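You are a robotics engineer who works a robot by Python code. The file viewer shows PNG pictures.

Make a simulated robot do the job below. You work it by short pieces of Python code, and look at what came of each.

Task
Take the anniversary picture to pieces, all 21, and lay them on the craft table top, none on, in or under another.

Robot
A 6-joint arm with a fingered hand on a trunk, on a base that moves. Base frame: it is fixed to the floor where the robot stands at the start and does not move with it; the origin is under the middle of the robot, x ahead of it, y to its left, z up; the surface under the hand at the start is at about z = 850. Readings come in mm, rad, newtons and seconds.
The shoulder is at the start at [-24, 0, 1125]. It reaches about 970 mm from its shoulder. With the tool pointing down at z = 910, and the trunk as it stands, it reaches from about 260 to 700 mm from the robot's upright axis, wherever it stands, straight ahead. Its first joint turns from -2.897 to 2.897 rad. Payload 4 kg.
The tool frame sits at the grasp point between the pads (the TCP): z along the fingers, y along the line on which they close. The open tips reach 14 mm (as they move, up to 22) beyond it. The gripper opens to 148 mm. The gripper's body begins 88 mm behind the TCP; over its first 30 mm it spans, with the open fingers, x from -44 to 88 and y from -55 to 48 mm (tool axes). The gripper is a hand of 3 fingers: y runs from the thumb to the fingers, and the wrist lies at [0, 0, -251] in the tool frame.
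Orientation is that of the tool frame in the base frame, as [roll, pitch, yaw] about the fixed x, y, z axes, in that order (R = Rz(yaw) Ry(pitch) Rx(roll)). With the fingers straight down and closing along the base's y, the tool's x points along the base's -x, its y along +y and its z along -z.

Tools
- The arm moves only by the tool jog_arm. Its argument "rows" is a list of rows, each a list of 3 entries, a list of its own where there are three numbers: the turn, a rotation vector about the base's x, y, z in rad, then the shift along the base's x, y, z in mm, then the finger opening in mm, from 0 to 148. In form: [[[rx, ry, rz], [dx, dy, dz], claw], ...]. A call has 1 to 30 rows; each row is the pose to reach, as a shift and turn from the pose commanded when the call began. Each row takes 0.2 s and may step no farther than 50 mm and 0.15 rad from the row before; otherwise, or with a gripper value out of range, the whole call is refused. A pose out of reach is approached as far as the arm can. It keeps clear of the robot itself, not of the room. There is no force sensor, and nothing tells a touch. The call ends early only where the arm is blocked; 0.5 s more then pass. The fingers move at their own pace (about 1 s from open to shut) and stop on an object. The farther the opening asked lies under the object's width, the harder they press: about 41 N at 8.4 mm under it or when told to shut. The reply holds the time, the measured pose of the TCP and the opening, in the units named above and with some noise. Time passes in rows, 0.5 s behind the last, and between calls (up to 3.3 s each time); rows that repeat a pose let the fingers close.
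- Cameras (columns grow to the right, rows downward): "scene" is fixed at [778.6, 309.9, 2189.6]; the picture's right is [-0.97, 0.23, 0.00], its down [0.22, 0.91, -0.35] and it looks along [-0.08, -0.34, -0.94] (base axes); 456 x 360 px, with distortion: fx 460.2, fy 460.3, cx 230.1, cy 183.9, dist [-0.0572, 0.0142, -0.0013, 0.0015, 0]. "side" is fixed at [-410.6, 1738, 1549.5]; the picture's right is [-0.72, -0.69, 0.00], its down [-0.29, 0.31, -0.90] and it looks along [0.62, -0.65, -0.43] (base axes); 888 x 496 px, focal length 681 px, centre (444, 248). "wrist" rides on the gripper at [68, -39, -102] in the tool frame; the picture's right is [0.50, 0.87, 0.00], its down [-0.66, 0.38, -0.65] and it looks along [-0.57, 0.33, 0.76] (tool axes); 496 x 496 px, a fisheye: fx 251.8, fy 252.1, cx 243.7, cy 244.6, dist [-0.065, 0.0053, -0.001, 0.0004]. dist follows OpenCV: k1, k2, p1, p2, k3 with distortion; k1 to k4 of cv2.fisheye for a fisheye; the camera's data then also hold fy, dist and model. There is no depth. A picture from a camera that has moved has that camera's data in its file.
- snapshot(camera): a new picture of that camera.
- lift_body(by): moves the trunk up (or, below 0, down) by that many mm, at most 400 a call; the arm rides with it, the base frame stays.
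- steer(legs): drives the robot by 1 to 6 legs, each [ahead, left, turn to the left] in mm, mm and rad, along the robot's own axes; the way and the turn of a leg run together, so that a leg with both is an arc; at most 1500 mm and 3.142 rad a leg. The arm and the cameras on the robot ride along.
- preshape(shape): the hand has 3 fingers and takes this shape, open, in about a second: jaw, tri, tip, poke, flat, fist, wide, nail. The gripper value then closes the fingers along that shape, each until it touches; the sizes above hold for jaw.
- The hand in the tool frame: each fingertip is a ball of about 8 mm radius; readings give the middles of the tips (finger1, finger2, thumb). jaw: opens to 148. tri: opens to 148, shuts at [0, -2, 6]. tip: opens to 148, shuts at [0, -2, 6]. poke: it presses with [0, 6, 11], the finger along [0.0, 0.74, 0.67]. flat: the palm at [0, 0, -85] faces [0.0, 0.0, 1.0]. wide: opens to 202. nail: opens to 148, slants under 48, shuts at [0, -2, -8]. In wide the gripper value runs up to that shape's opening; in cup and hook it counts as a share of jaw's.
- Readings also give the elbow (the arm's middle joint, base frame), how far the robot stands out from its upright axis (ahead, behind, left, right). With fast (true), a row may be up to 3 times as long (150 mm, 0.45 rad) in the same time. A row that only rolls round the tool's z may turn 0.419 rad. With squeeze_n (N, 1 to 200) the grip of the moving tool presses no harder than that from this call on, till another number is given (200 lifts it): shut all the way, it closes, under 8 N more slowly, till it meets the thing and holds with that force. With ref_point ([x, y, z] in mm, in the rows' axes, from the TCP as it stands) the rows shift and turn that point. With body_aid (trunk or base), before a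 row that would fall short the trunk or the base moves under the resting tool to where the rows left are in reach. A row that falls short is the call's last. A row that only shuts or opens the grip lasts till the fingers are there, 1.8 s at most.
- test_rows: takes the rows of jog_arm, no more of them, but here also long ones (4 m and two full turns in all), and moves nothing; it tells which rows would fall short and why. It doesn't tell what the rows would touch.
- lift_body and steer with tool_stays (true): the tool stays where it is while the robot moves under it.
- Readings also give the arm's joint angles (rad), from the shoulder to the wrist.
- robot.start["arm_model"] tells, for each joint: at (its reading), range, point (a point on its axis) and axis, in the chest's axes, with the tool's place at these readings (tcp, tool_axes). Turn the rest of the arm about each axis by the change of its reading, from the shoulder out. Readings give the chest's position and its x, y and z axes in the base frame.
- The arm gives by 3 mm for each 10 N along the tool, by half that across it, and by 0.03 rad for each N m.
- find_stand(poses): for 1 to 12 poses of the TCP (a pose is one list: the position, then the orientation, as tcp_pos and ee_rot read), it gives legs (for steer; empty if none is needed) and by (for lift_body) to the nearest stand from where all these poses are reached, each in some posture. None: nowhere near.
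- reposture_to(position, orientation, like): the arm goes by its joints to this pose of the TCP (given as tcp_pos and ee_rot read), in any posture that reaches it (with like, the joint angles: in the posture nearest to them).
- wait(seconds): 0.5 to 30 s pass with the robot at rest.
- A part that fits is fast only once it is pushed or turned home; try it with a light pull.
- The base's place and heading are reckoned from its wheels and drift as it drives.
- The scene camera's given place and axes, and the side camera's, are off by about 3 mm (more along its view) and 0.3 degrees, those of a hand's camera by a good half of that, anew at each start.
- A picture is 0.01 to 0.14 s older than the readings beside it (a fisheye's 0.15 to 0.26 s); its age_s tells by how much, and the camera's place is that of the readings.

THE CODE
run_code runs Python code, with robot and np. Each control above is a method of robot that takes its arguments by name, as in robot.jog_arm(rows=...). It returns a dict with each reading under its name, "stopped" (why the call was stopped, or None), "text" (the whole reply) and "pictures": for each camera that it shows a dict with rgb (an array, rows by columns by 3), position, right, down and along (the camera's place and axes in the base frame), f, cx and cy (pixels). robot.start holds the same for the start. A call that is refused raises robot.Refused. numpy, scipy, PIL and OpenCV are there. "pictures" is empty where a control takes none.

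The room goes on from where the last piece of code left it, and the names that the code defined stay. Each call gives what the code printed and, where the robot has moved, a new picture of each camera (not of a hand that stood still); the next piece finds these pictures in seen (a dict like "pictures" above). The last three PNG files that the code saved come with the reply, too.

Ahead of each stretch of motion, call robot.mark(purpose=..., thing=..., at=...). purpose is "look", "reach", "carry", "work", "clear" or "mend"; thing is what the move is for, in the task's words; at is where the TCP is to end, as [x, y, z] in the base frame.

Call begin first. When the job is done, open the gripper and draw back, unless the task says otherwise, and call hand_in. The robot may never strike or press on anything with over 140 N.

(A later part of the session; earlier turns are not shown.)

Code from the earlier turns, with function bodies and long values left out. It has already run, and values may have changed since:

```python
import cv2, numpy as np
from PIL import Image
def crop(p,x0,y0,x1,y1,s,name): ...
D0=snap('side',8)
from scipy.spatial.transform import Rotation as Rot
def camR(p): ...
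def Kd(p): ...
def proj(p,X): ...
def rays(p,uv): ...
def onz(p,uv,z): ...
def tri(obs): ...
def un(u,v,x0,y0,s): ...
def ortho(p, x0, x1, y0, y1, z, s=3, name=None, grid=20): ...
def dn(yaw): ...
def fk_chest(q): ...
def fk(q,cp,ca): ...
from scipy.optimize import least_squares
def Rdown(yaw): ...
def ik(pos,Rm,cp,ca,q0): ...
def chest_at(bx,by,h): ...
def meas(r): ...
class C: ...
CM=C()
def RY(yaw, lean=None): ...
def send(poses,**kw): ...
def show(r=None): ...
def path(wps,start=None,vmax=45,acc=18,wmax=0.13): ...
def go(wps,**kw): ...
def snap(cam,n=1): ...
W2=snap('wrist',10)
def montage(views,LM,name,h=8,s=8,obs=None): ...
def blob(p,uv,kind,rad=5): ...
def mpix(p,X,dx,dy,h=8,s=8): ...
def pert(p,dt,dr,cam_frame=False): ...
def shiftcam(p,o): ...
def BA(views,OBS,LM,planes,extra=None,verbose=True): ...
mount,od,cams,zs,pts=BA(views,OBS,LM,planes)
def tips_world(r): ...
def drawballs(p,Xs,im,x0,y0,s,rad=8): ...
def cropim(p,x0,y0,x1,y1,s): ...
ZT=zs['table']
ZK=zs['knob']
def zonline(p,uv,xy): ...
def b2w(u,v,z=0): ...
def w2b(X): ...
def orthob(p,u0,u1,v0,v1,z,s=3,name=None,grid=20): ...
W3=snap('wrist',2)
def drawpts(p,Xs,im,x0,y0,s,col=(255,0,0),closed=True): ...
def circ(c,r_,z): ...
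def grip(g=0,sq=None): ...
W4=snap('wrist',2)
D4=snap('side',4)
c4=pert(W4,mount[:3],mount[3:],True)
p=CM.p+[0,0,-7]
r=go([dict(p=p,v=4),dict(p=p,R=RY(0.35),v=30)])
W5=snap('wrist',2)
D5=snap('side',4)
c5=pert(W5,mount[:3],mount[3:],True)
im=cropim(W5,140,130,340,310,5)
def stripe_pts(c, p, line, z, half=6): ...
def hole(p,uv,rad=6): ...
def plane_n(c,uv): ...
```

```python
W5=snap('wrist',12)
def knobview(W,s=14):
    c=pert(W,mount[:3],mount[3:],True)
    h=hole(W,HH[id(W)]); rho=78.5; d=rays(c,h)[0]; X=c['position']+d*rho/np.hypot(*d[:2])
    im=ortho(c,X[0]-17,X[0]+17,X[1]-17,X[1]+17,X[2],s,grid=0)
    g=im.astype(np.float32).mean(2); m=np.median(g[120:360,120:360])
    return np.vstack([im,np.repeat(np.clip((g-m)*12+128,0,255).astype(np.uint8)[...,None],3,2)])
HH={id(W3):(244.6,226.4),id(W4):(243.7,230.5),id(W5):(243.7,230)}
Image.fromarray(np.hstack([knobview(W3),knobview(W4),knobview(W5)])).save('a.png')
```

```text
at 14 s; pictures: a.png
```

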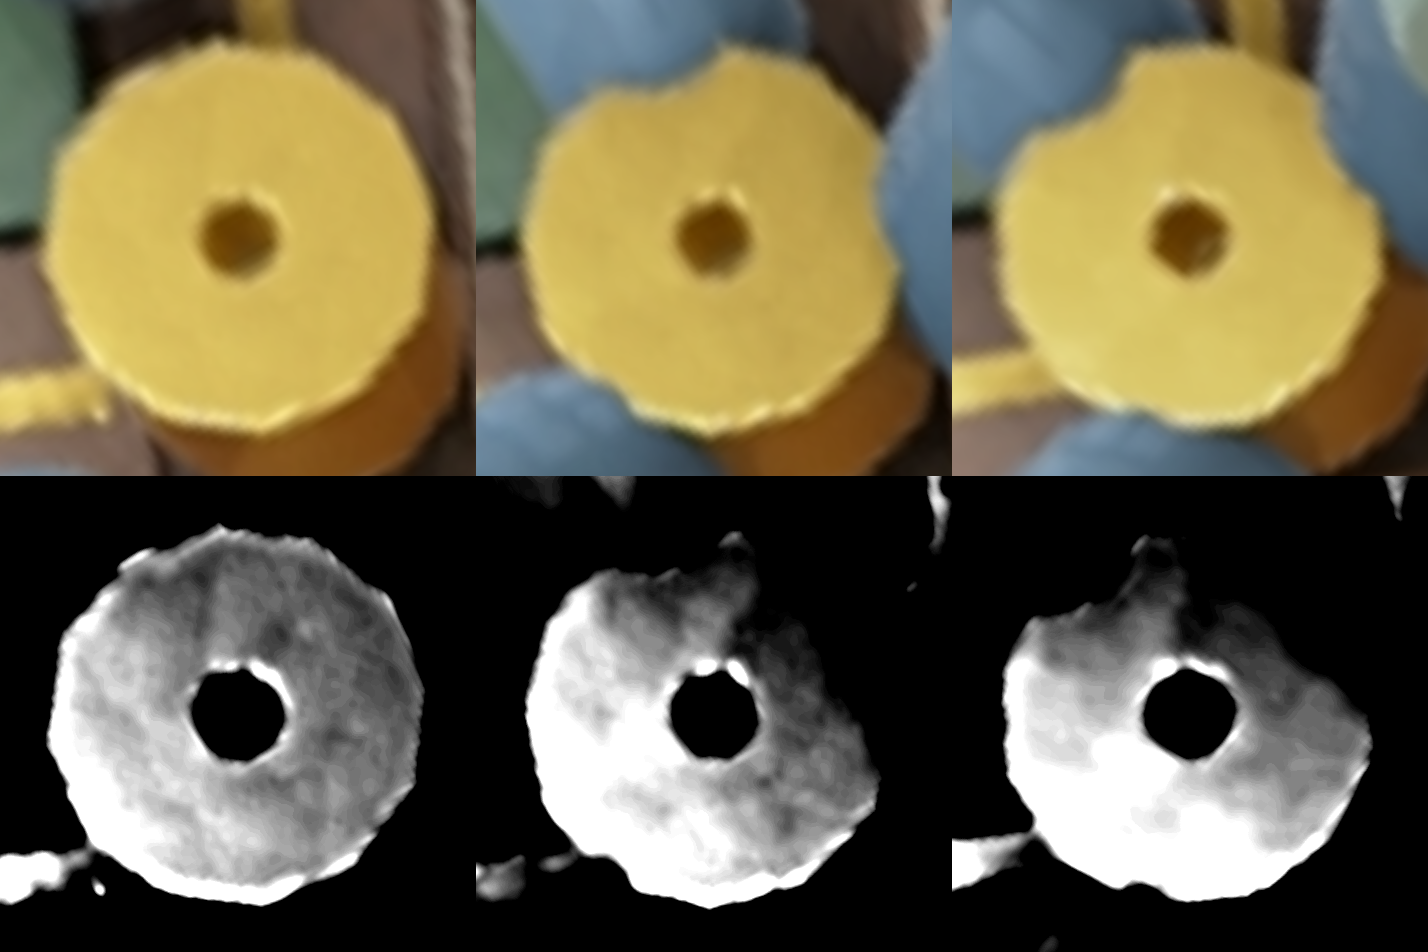

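```python
robot.mark(purpose='work',thing='unscrew the near right corner knob',at=list(CM.p))
r=send([(CM.p,RY(0.62),CM.g),(CM.p,RY(0.92),CM.g)]); show()
def knob_h(W,kxy,ub,vb,z=882,h0=(243.7,230),pr=True):
    c=pert(W,mount[:3],mount[3:],True)
    su=-np.sign(ub); sv=-np.sign(vb)
    A=stripe_pts(c,W,[(ub+su*t,vb) for t in np.arange(21,200,3)],z); B=stripe_pts(c,W,[(ub,vb+sv*t) for t in np.arange(21,260,3)],z)
    d=np.cross(plane_n(c,A),plane_n(c,B)); d*=-np.sign(d[2]); d/=np.linalg.norm(d)
    h=hole(W,h0); dh=rays(c,h)[0]
    rho=np.linalg.norm(c['position'][:2]-kxy[:2])
    if pr: print(len(A),len(B),h.round(2),'rho',rho.round(1),'knob above bar',(rho*(dh[2]/np.hypot(*dh[:2])-d[2]/np.hypot(*d[:2]))).round(2),'bar z',(c['position'][2]+rho*d[2]/np.hypot(*d[:2])).round(1))
    return A,B
W6=snap('wrist',6); R6=r
A,B=knob_h(W6,pts['kNR'],-126.6,-165.4)
im=cropim(W6,120,130,370,360,4.5)
for q in list(A)+list(B): cv2.circle(im,tuple(int(a) for a in (q-[120,130]+.5)*4.5),2,(255,0,0),-1)
Image.fromarray(im).save('a.png')
```

```text
t 14.7 tcp [ 639.8 -309.9  897.4] err [ 2.6 -0.6 -2.9] rot err [-0.    -0.     0.003] gap 26.6 tips [[19.1, 9.1, 5.6], [-13.2, 8.1, 3.5], [0.4, -16.6, 4.3]] q [ 0.4   0.56  0.    1.76  0.08  0.69 -2.96] stop None
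26 30 [244.04 229.91] rho 77.2 knob above bar 15.92 bar z 884.1
at 15 s; pictures: scene, wrist, side, a.png
```

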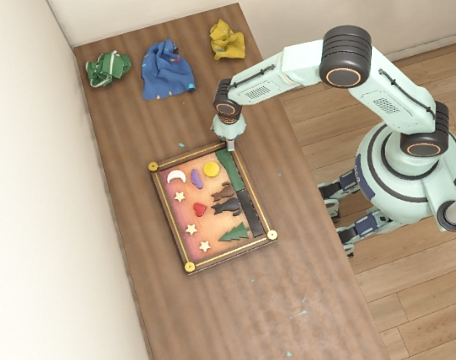

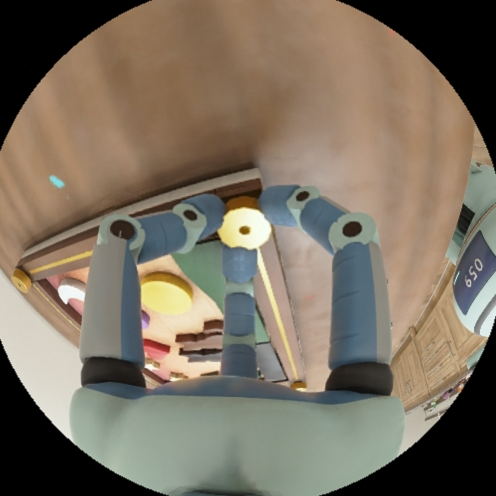

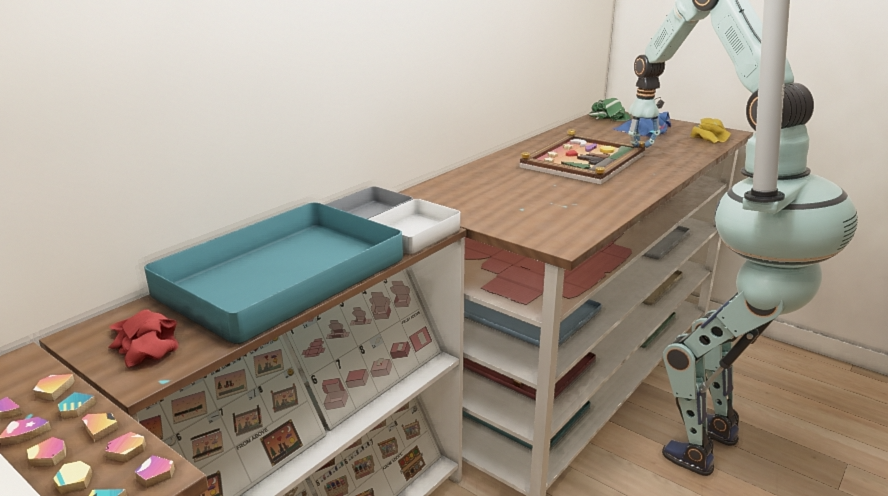

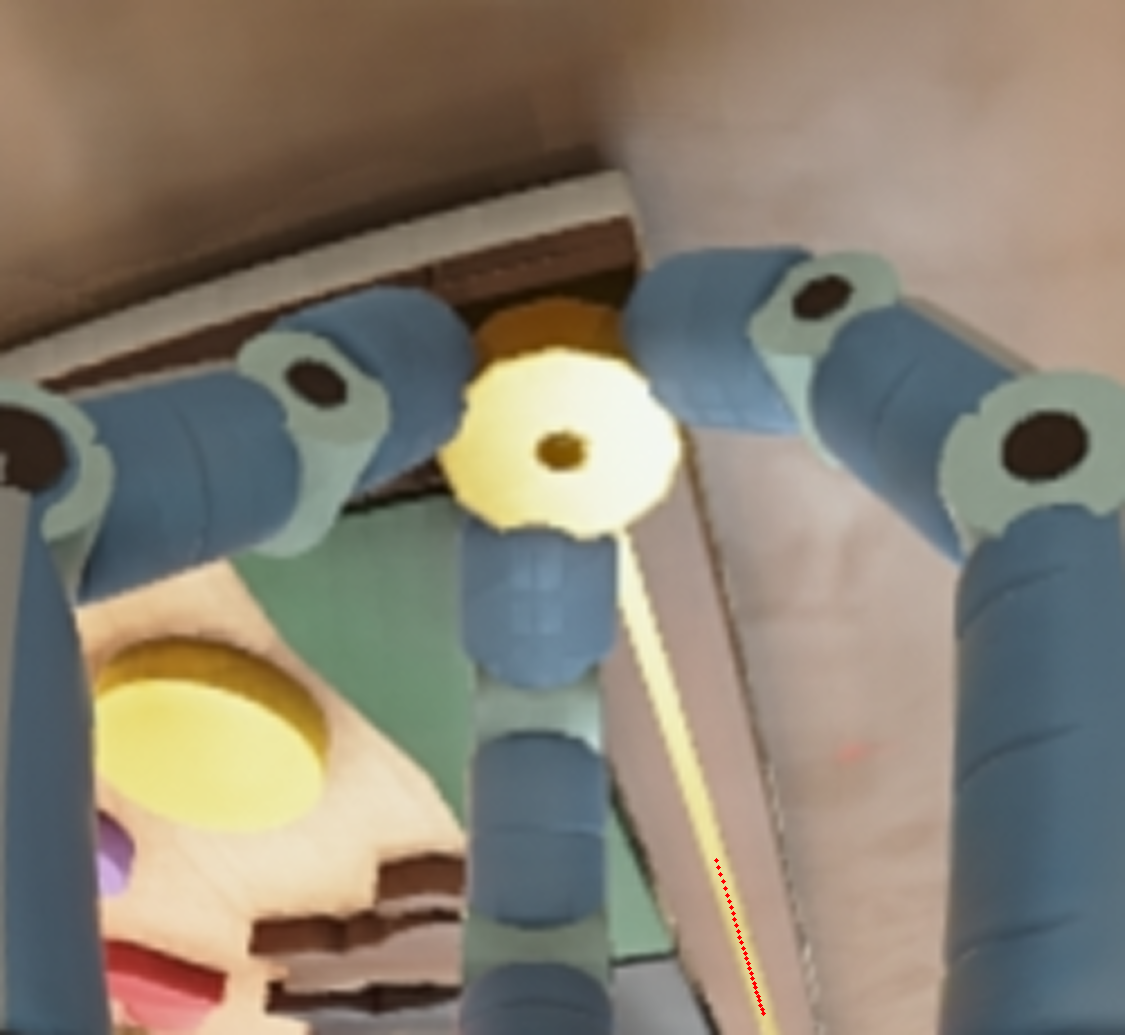

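```python
def knob_phase(W,h0,rho=78.5):
    c=pert(W,mount[:3],mount[3:],True)
    h=hole(W,h0); d=rays(c,h)[0]; X=c['position']+d*rho/np.hypot(*d[:2])
    im=W['rgb'].astype(np.float32); f=im[...,1]-0.3*im[...,2]
    th=np.radians(np.arange(0,360,2)); rr=np.linspace(11,17,61); out=[]
    for t in th:
        uv=proj(c,np.c_[X[0]+rr*np.cos(t),X[1]+rr*np.sin(t),np.full(61,X[2])]).astype(np.float32)
        g=cv2.remap(f,uv[:,0][None],uv[:,1][None],cv2.INTER_CUBIC)[0]; dg=-np.gradient(g); k=np.argmax(dg); w=np.clip(dg-0.6*dg[k],0,None)
        out.append((w*rr).sum()/w.sum())
    return np.degrees(th),np.array(out)
import matplotlib
```

```text
Traceback (most recent call last):
  File "code21", line 12, in <module>
    import matplotlib
ModuleNotFoundError: No module named 'matplotlib'
at 15 s; pictures: none, as the robot has not moved
```

```python
img=np.full((750,1100,3),255,np.uint8)
for i,(W,h0,rho) in enumerate([(W2,(236.6,199),83.2),(W3,(244.6,226.4),78.5),(W4,(243.7,230.5),78.5),(W5,(243.7,230),78.5),(W6,(244,230),78.5)]):
    th,rr=knob_phase(W,h0,rho)
    from scipy.ndimage import gaussian_filter1d as gf
    e=rr-gf(rr,7,mode='wrap'); ok=gf((np.abs(e)>0.45).astype(float),3,mode='wrap')<0.05
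    print(i,[(n,round(abs(np.mean(e[ok]*np.exp(1j*n*np.radians(th[ok])))),3),round(np.degrees(np.angle(np.mean(e[ok]*np.exp(1j*n*np.radians(th[ok])))))/n,1)) for n in (12,14,16)])
    cv2.polylines(img,[np.c_[th*3,75+150*i-(rr-14)*50].astype(np.int32)],False,(0,0,255),1)
for a in range(0,360,30): cv2.line(img,(a*3,0),(a*3,750),(200,200,200),1)
Image.fromarray(img).save('a.png')
im=cropim(W6,170,155,280,225,11).astype(np.float32); Image.fromarray(np.clip((im/255)**0.55*255,0,255).astype(np.uint8)).save('b.png')
im=cropim(W3,200,155,300,235,11).astype(np.float32); Image.fromarray(np.clip((im/255)**0.55*255,0,255).astype(np.uint8)).save('c.png')
```

```text
0 [(12, np.float64(0.059), np.float64(9.4)), (14, np.float64(0.014), np.float64(-8.7)), (16, np.float64(0.021), np.float64(1.5))]
1 [(12, np.float64(0.088), np.float64(6.9)), (14, np.float64(0.011), np.float64(9.3)), (16, np.float64(0.023), np.float64(2.8))]
2 [(12, np.float64(0.074), np.float64(0.5)), (14, np.float64(0.002), np.float64(2.7)), (16, np.float64(0.014), np.float64(-3.5))]
3 [(12, np.float64(0.075), np.float64(-10.4)), (14, np.float64(0.039), np.float64(-0.6)), (16, np.float64(0.03), np.float64(-7.7))]
4 [(12, np.float64(0.076), np.float64(-4.6)), (14, np.float64(0.025), np.float64(12.3)), (16, np.float64(0.01), np.float64(9.6))]
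at 15 s; pictures: a.png, b.png, c.png
```

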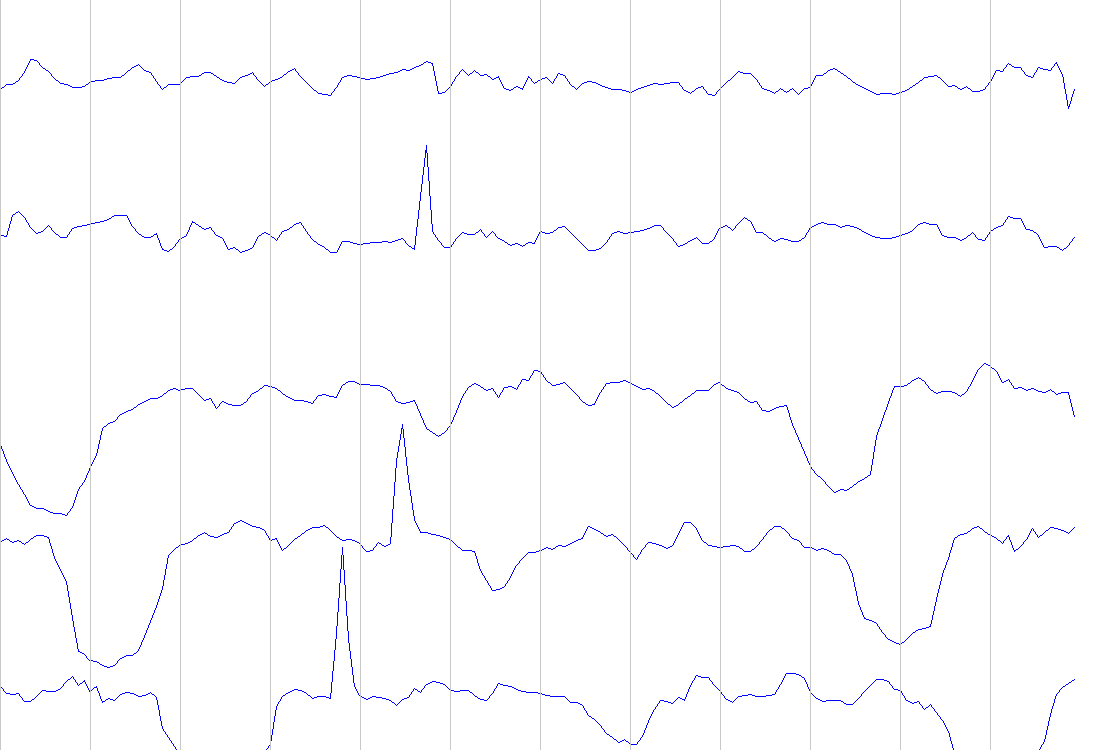

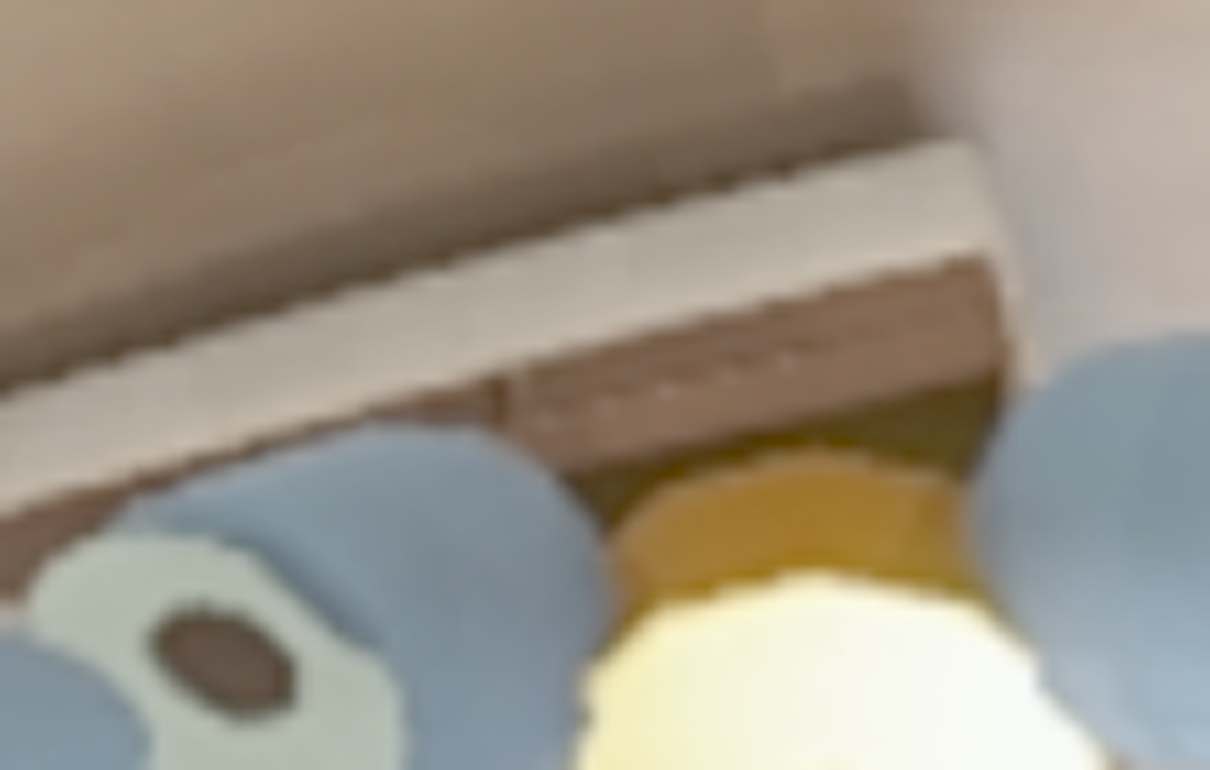

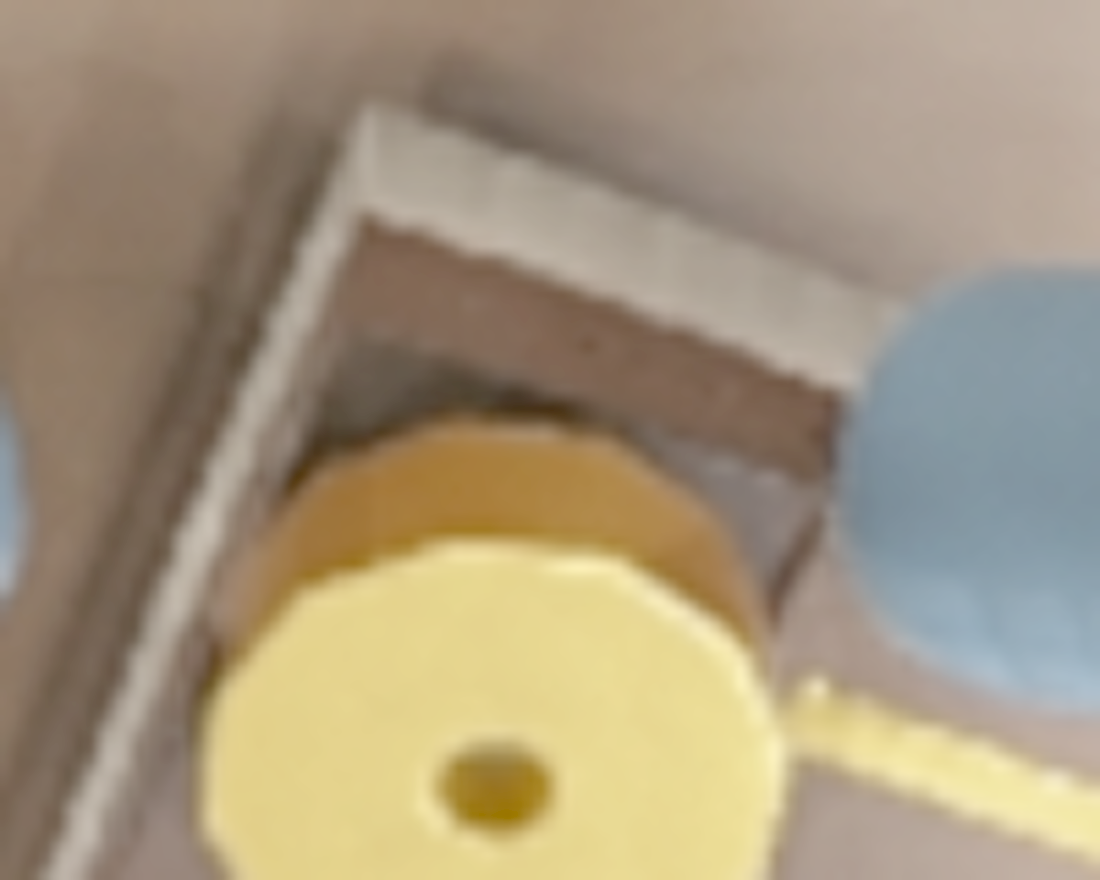

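```python
def rollrows(p0,p1,y0,y1,g,lean=None,step=0.40):
    n=int(np.ceil(abs(y1-y0)/step))
    return [(np.array(p0)+(np.array(p1)-p0)*(i/n),RY(y0+(y1-y0)*i/n,lean),g) for i in range(1,n+1)]
k=np.array([638.2,-309.3,897.3])
robot.mark(purpose='work',thing='unscrew the near right corner knob',at=list(k))
r=send([(k,CM.R,CM.g),(k,CM.R,46)]+rollrows(k,k,0.92,-4.95,46)); show()
W7=snap('wrist',2); R7=r
c=pert(W7,mount[:3],mount[3:],True); print('knob at',onz(c,[hole(W7,proj(c,[638,-309,895.5])[0])],895.5))
Image.fromarray(cropim(W7,120,130,370,360,4)).save('a.png')
```

```text
t 19.9 tcp [ 639.3 -310.3  895.7] err [ 1.1 -1.  -1.6] rot err [ 0.005 -0.004  0.001] gap 46.3 tips [[27.4, 15.4, 6.4], [-27.1, 15.0, 5.8], [-0.2, -31.0, 5.9]] q [0.4  0.57 0.   1.76 0.09 0.69 2.92] stop None
knob at [[ 637.16243825 -306.44364538  895.5       ]]
at 20 s; pictures: scene, wrist, side, a.png
```

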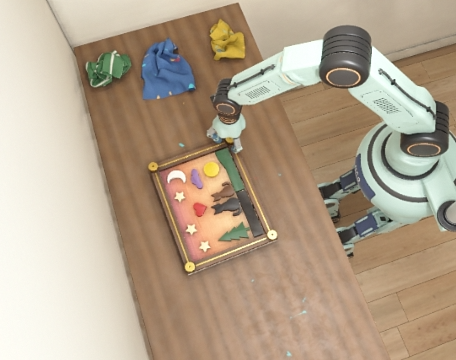

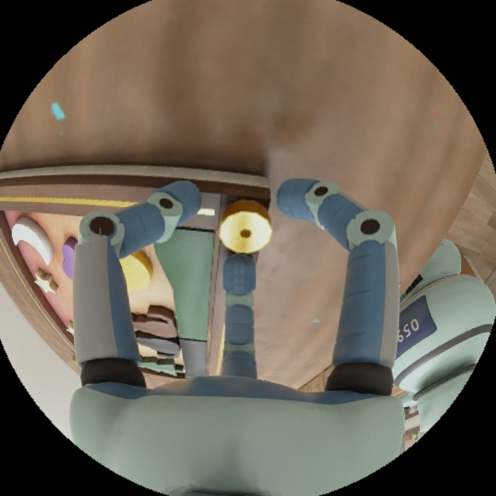

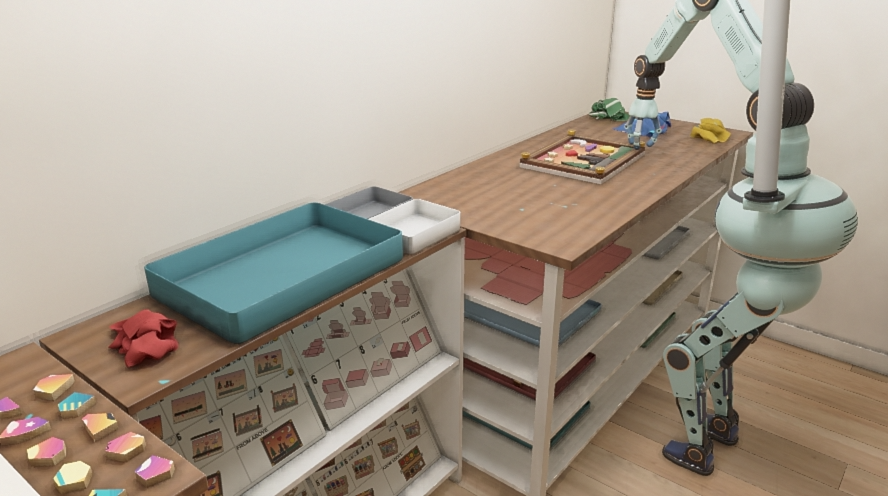

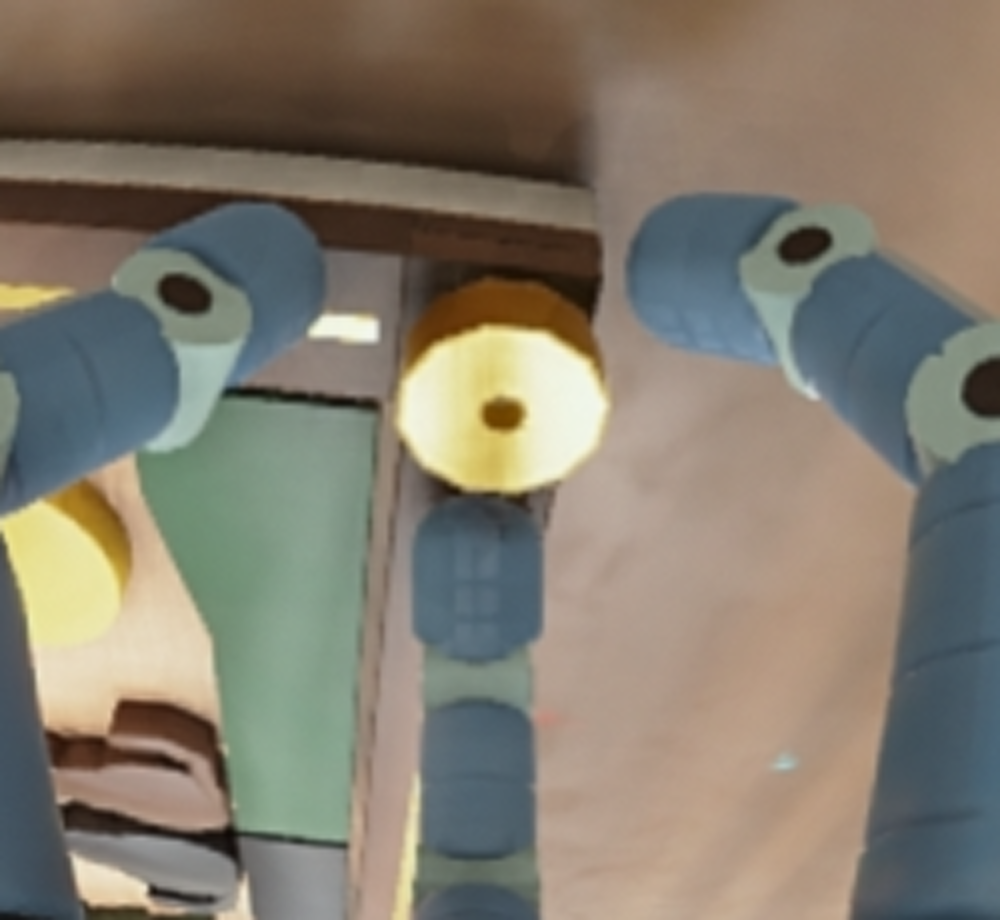

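```python
k=np.array([637.5,-308,897.5])
r=send([(k,CM.R,46),(k,CM.R,10)]+rollrows(k,k+[0,0,2],-4.95,0.92,10),squeeze_n=25); show()
W8=snap('wrist',6); R8=r
A,B=knob_h(W8,pts['kNR'],-126.6,-165.4)
Image.fromarray(np.hstack([cropim(W6,180,150,310,280,5),cropim(W8,180,150,310,280,5)])).save('a.png')
```

```text
t 24.3 tcp [ 640.  -304.7  896.3] err [ 2.5  3.3 -3.2] rot err [0.003 0.002 0.001] gap 26.4 tips [[18.0, 10.3, 4.7], [-14.4, 7.5, 4.8], [0.6, -15.0, 3.4]] q [ 0.4   0.57  0.    1.76  0.08  0.7  -2.94] stop None
Traceback (most recent call last):
  File "code24", line 5, in <module>
    A,B=knob_h(W8,pts['kNR'],-126.6,-165.4)
        ~~~~~~^^^^^^^^^^^^^^^^^^^^^^^^^^^^^
  File "code20", line 8, in knob_h
    d=np.cross(plane_n(c,A),plane_n(c,B)); d*=-np.sign(d[2]); d/=np.linalg.norm(d)
               ~~~~~~~^^^^^
  File "code18", line 18, in plane_n
    d=rays(c,uv); return np.linalg.svd(d)[2][-1]
  File "code3", line 23, in rays
    x=(uv[:,0]-K[0,2])/K[0,0]; y=(uv[:,1]-K[1,2])/K[1,1]
       ~~^^^^^
IndexError: index 0 is out of bounds for axis 1 with size 0
at 24 s; pictures: scene, wrist, side
```

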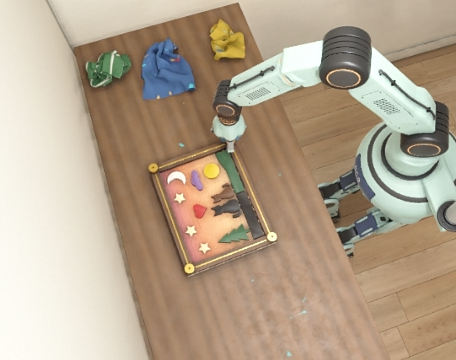

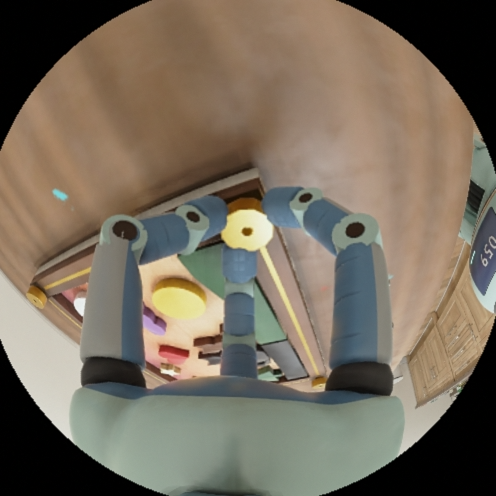

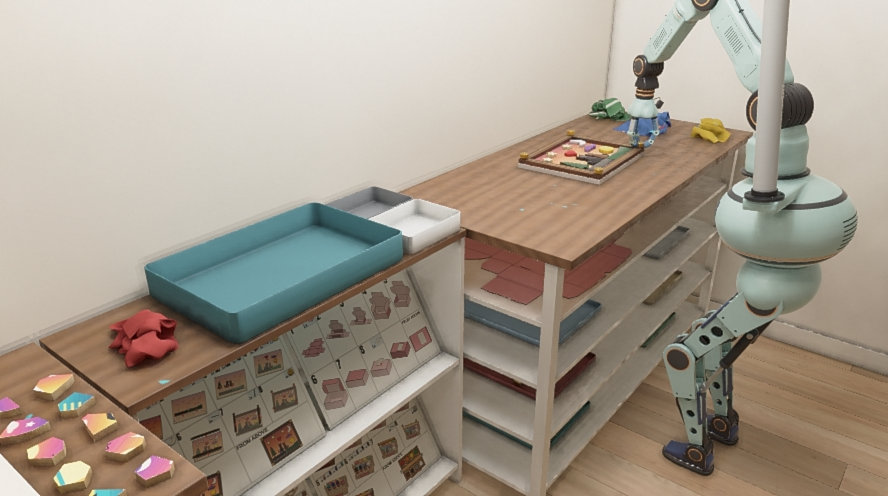

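```python
W8=snap('wrist',6); print(W8['position'],W8['along'],W8['age_s'],W6['position'],W6['along'])
def yawcam(p,dy,c):
    q=dict(p); Rz=Rot.from_euler('z',dy).as_matrix(); c=np.array([c[0],c[1],0.])
    q['position']=Rz@(p['position']-c)+c; q['right'],q['down'],q['along']=camR(p)@Rz.T
    return q
for dy in np.arange(-0.2,0.01,0.025):
    Wq=yawcam(W8,dy,R8['tcp_pos']); Wq['position']=Wq['position']-[2,4,0]
    try: print(round(dy,3),end=' '); knob_h(Wq,pts['kNR'],-126.6,-165.4,h0=(246,231))
    except Exception as e: print('-')
Image.fromarray(np.hstack([cropim(W6,180,150,310,280,5),cropim(W8,180,150,310,280,5)])).save('a.png')
```

```text
[ 629.8 -383.3  999.2] [ 0.08169698  0.65061597 -0.75499964] 0.217 [ 629.  -385.8  999.7] [ 0.08179454  0.65027468 -0.75528305]
-0.2 -
-0.175 -
-0.15 -
-0.125 22 40 [246.5  231.33] rho 78.8 knob above bar 18.13 bar z 880.7
-0.1 22 40 [246.5  231.33] rho 78.8 knob above bar 18.13 bar z 880.7
-0.075 -
-0.05 -
-0.025 -
-0.0 -
at 24 s; pictures: a.png
```

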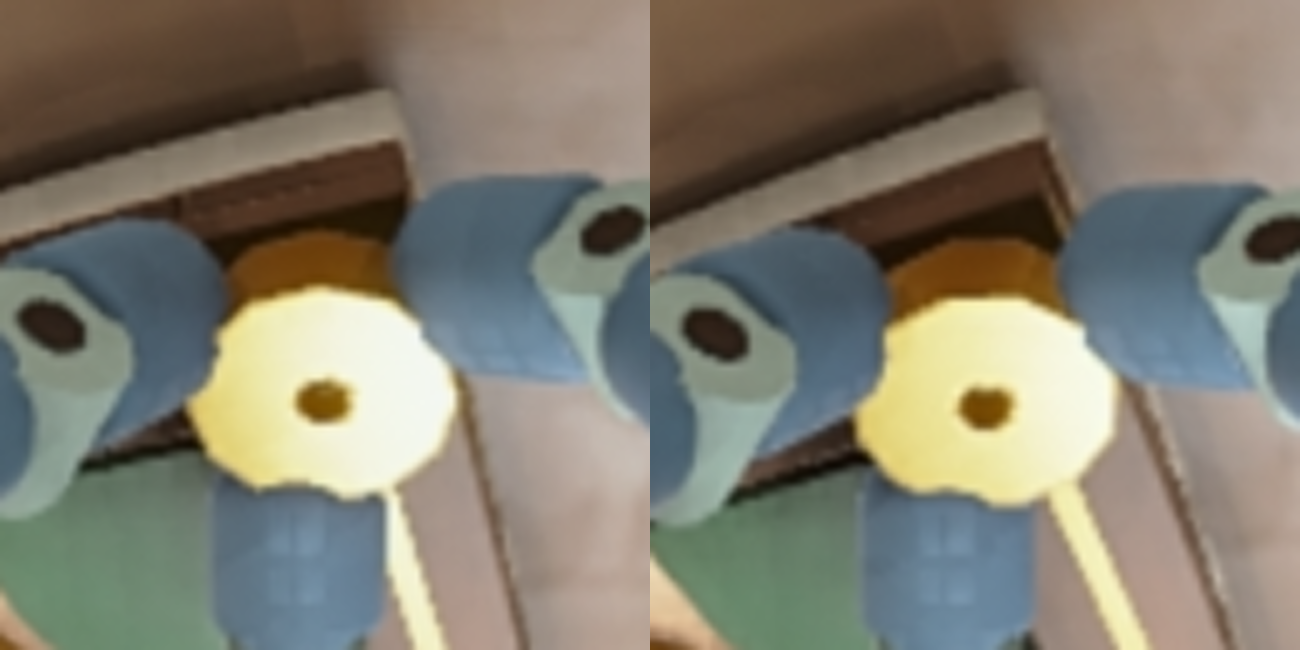

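```python
def edge_pts(c,p,P0,P1,n,fn,half=4.0,sign=1,thr=6):
    # search across the projected 3D segment for the strongest step of fn(rgb) with the given sign
    f=fn(p['rgb'].astype(np.float32)); out=[]
    for t in np.linspace(0,1,n):
        X=P0+(P1-P0)*t; a=proj(c,X)[0]; b=proj(c,X+(P1-P0)*0.01)[0]; d=(b-a)/np.linalg.norm(b-a); nn=np.array([-d[1],d[0]])
        s=np.linspace(-half,half,int(half*8)+1); uv=(a+np.outer(s,nn)).astype(np.float32)
        g=cv2.remap(f,uv[:,0][None],uv[:,1][None],cv2.INTER_CUBIC)[0]; dg=np.gradient(g)*4; dg=np.abs(dg) if sign==0 else dg*sign; k=np.argmax(dg)
        if dg[k]<thr or k<2 or k>len(s)-3: continue
        w=np.clip(dg-0.5*dg[k],0,None)*(np.abs(s-s[k])<1.6); out.append((uv*w[:,None]).sum(0)/w.sum())
    return np.array(out)
for nm,W,ln in [('W6',W6,[(10,243),(395,140),(405,195),(232,231),(405,150),(455,370),(525,640)]),('W8',W8,None)]: pass
Image.fromarray(np.vstack([np.clip((cropim(W6,170,160,300,215,10)/255)**0.6*255,0,255).astype(np.uint8),np.clip((cropim(W8,170,160,300,215,10)/255)**0.6*255,0,255).astype(np.uint8)])).save('a.png')
Image.fromarray(np.hstack([cropim(W6,0,140,340,400,2),cropim(W8,0,140,340,400,2)])).save('b.png')
D8=snap('side',10)
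Image.fromarray(np.vstack([cropim(D0,615,130,665,160,18),cropim(D8,615,130,665,160,18)])).save('c.png')
```

```text
at 24 s; pictures: a.png, b.png, c.png
```

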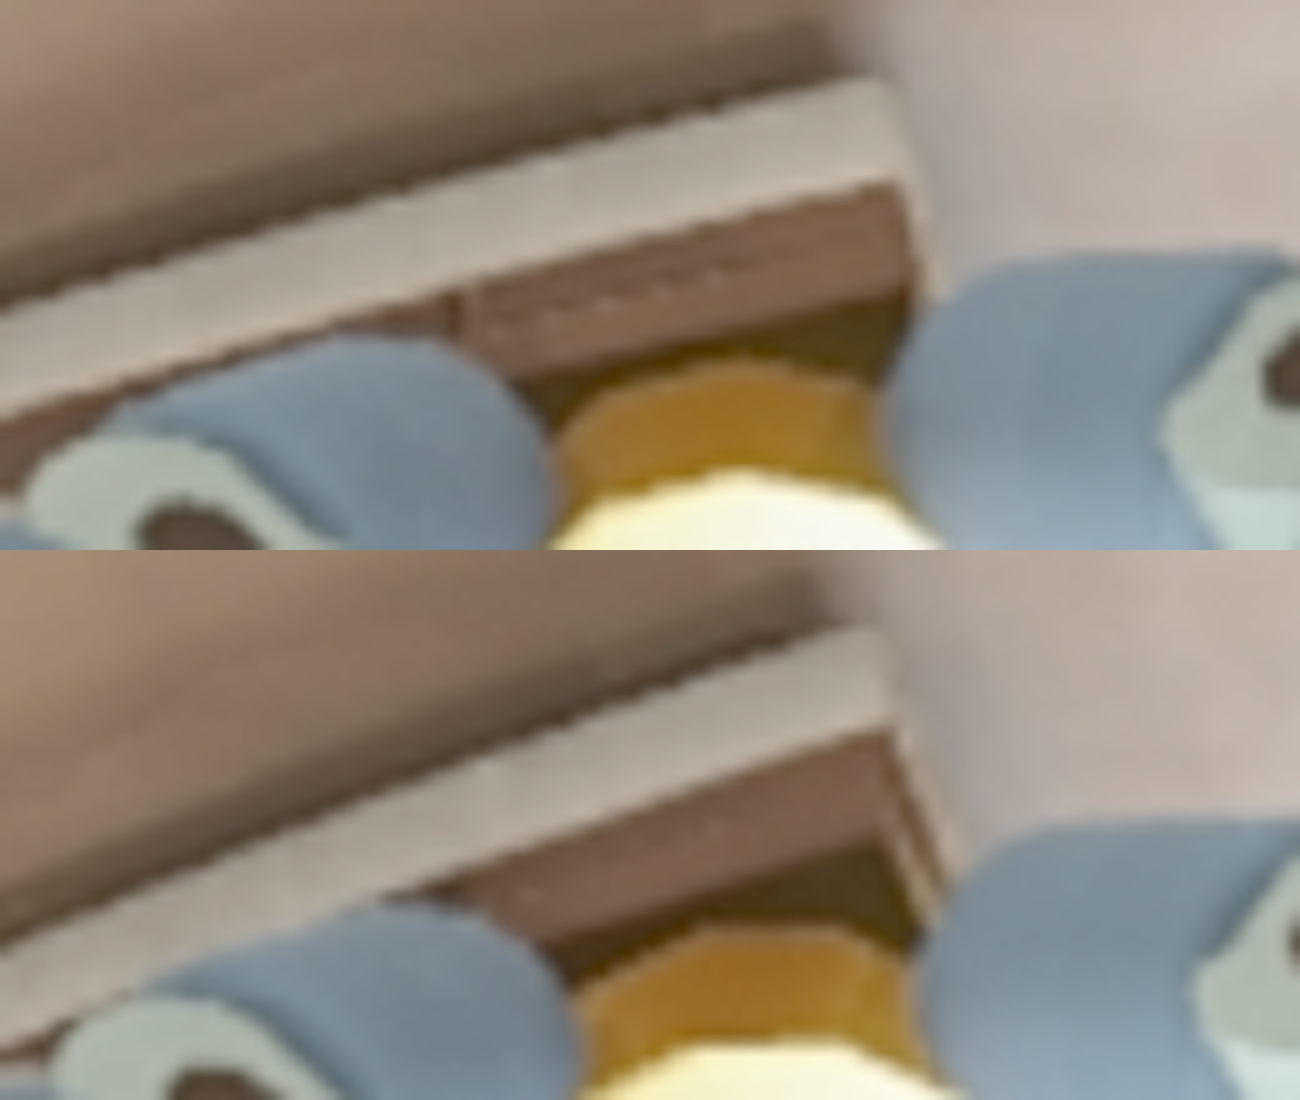

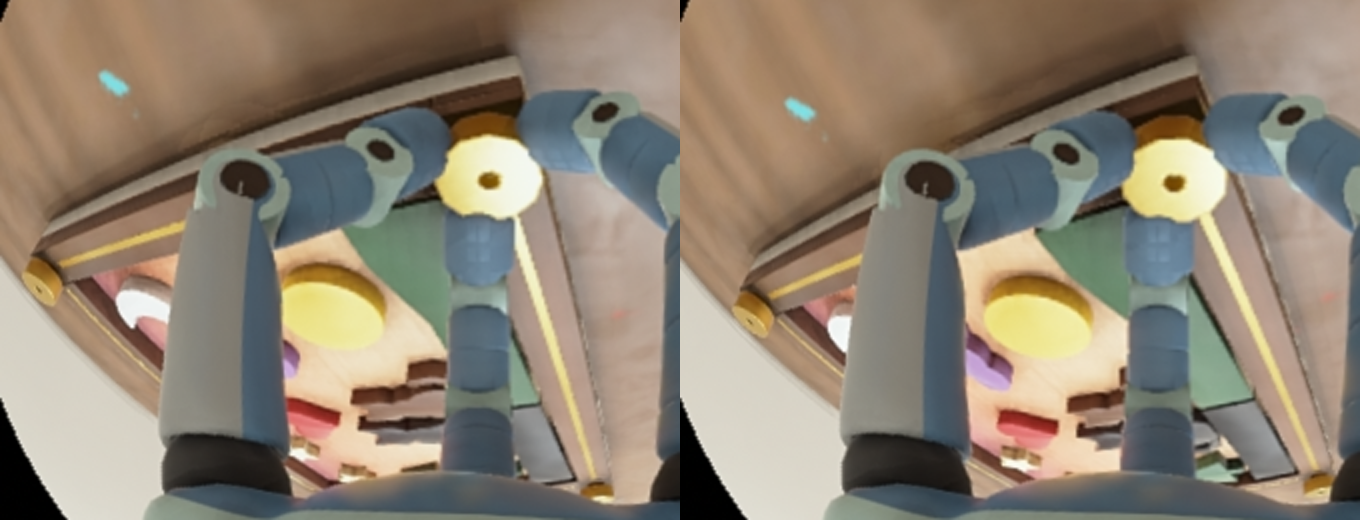

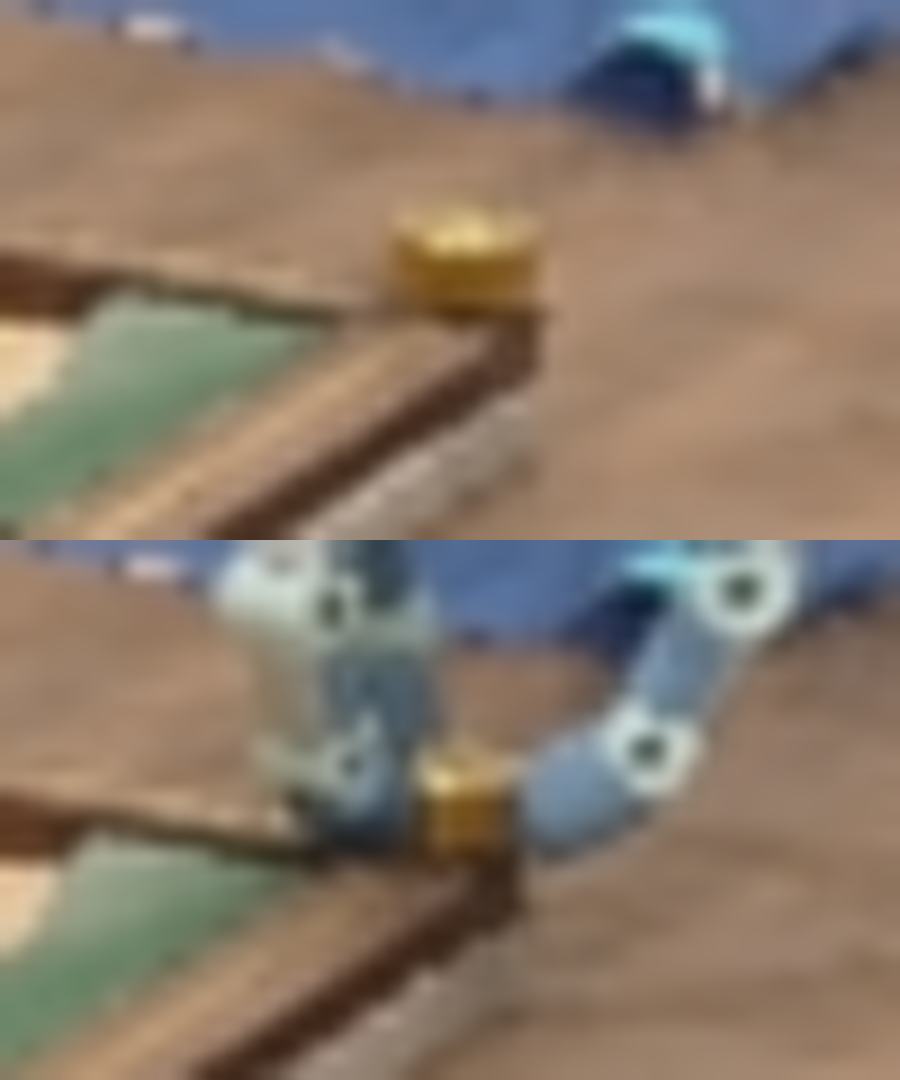

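```python
def fitknob(W,dy,sh,corner,fr,h0,cu=-138.8,cv=-177.8):
    Wq=yawcam(W,dy,[638,-308]); Wq['position']=Wq['position']-sh
    c=pert(Wq,mount[:3],mount[3:],True)
    A=stripe_pts(c,W,[(u,-165.4) for u in np.arange(-105,110,3)],882); B=stripe_pts(c,W,[(-126.6,v) for v in np.arange(-145,140,3)],882)
    E=edge_pts(c,W,b2w(-135.,-178.,867),b2w(-100.,-178.,867),25,lambda a:a[...,1],half=5,sign=0,thr=15)
    h=hole(W,h0)
    def res(x):
        cc=pert(c,x[:3],x[3:6]); out=[]
        out.append(((proj(cc,[b2w(cu,cv,z) for z in (ZT,865,880)])-corner)/0.4).ravel())
        out.append((proj(cc,b2w(126.6,-165.4,ZK))[0]-fr)/0.4)
        for pp,P0,P1 in [(A,b2w(-100.,-165.4,880),b2w(100.,-165.4,880)),(B,b2w(-126.6,-100.,880),b2w(-126.6,100.,880))]:
            n=np.cross(P0-cc['position'],P1-cc['position']); n/=np.linalg.norm(n); out.append(rays(cc,pp)@n*250/0.6)
        out.append((proj(cc,b2w(-126.6,-165.4,x[6]))[0]-h)/0.2); out.append(x[3:5]/0.01)
        return np.concatenate(out)
    s=least_squares(res,[0,0,0,0,0,0,ZK],x_scale=[1,1,1,.01,.01,.01,1]); print(s.x.round(3),'cost',round(s.cost,1),'h',round(s.x[6]-880,2))
fitknob(W6,0,[0,0,0],np.array([un(*a,170,160,10) for a in [(880,75),(898,182),(910,285)]]),un(38,287,0,140,2),(244,230))
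fitknob(W8,-0.11,[2,4,0],np.array([un(*a,170,160,10) for a in [(872,75),(888,178),(880,288)]]),un(747-680,318,0,140,2),(246.5,231.3))
```

```text
[-2.12700e+00  2.54000e-01 -1.60000e-02 -1.70000e-02 -5.00000e-03
 -7.00000e-03  8.96608e+02] cost 9.2 h 16.61
[ 3.50000e-01 -8.78000e-01 -1.76000e-01 -5.00000e-03 -5.00000e-03
  2.00000e-03  8.96734e+02] cost 24.1 h 16.73
at 24 s; pictures: none, as the robot has not moved
```

```python
k=np.array([639,-305.5,897.5])
robot.mark(purpose='look',thing='near right corner knob',at=list(k))
r=send([(k,CM.R,CM.g),(k,CM.R,46)]+rollrows(k,k,0.92,0.1,46)+[(k,RY(0),46)]); show()
W9=snap('wrist',8); R9=r; D9=snap('side',10); S9=snap('scene',6)
c=pert(W9,mount[:3],mount[3:],True); h=hole(W9,proj(c,[639,-305,895.5])[0]); kk=onz(c,[h],895.5)[0]; print('knob at',kk)
Wq=dict(W9); Wq['position']=W9['position']-np.r_[kk[:2]-pts['kNR'][:2],0]
A,B=knob_h(Wq,pts['kNR'],-126.6,-165.4,z=880,h0=h)
Image.fromarray(np.hstack([cropim(W3,190,150,300,280,6),cropim(W9,190,150,300,280,6)])).save('a.png')
Image.fromarray(np.vstack([cropim(D0,615,130,665,160,18),cropim(D9,615,130,665,160,18)])).save('c.png')
```

```text
t 26.7 tcp [ 639.8 -305.1  895.9] err [ 0.8  0.4 -1.6] rot err [ 0.001 -0.002 -0.002] gap 45.6 tips [[26.5, 15.2, 5.6], [-27.0, 14.8, 6.3], [-0.3, -31.5, 5.6]] q [ 0.39  0.56  0.    1.77  0.08  0.69 -2.02] stop None
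knob at [ 640.23362613 -304.69763522  895.5       ]
2 12 [242.59 228.6 ] rho 79.6 knob above bar 17.53 bar z 878.0
at 27 s; pictures: scene, wrist, side, a.png, c.png
```

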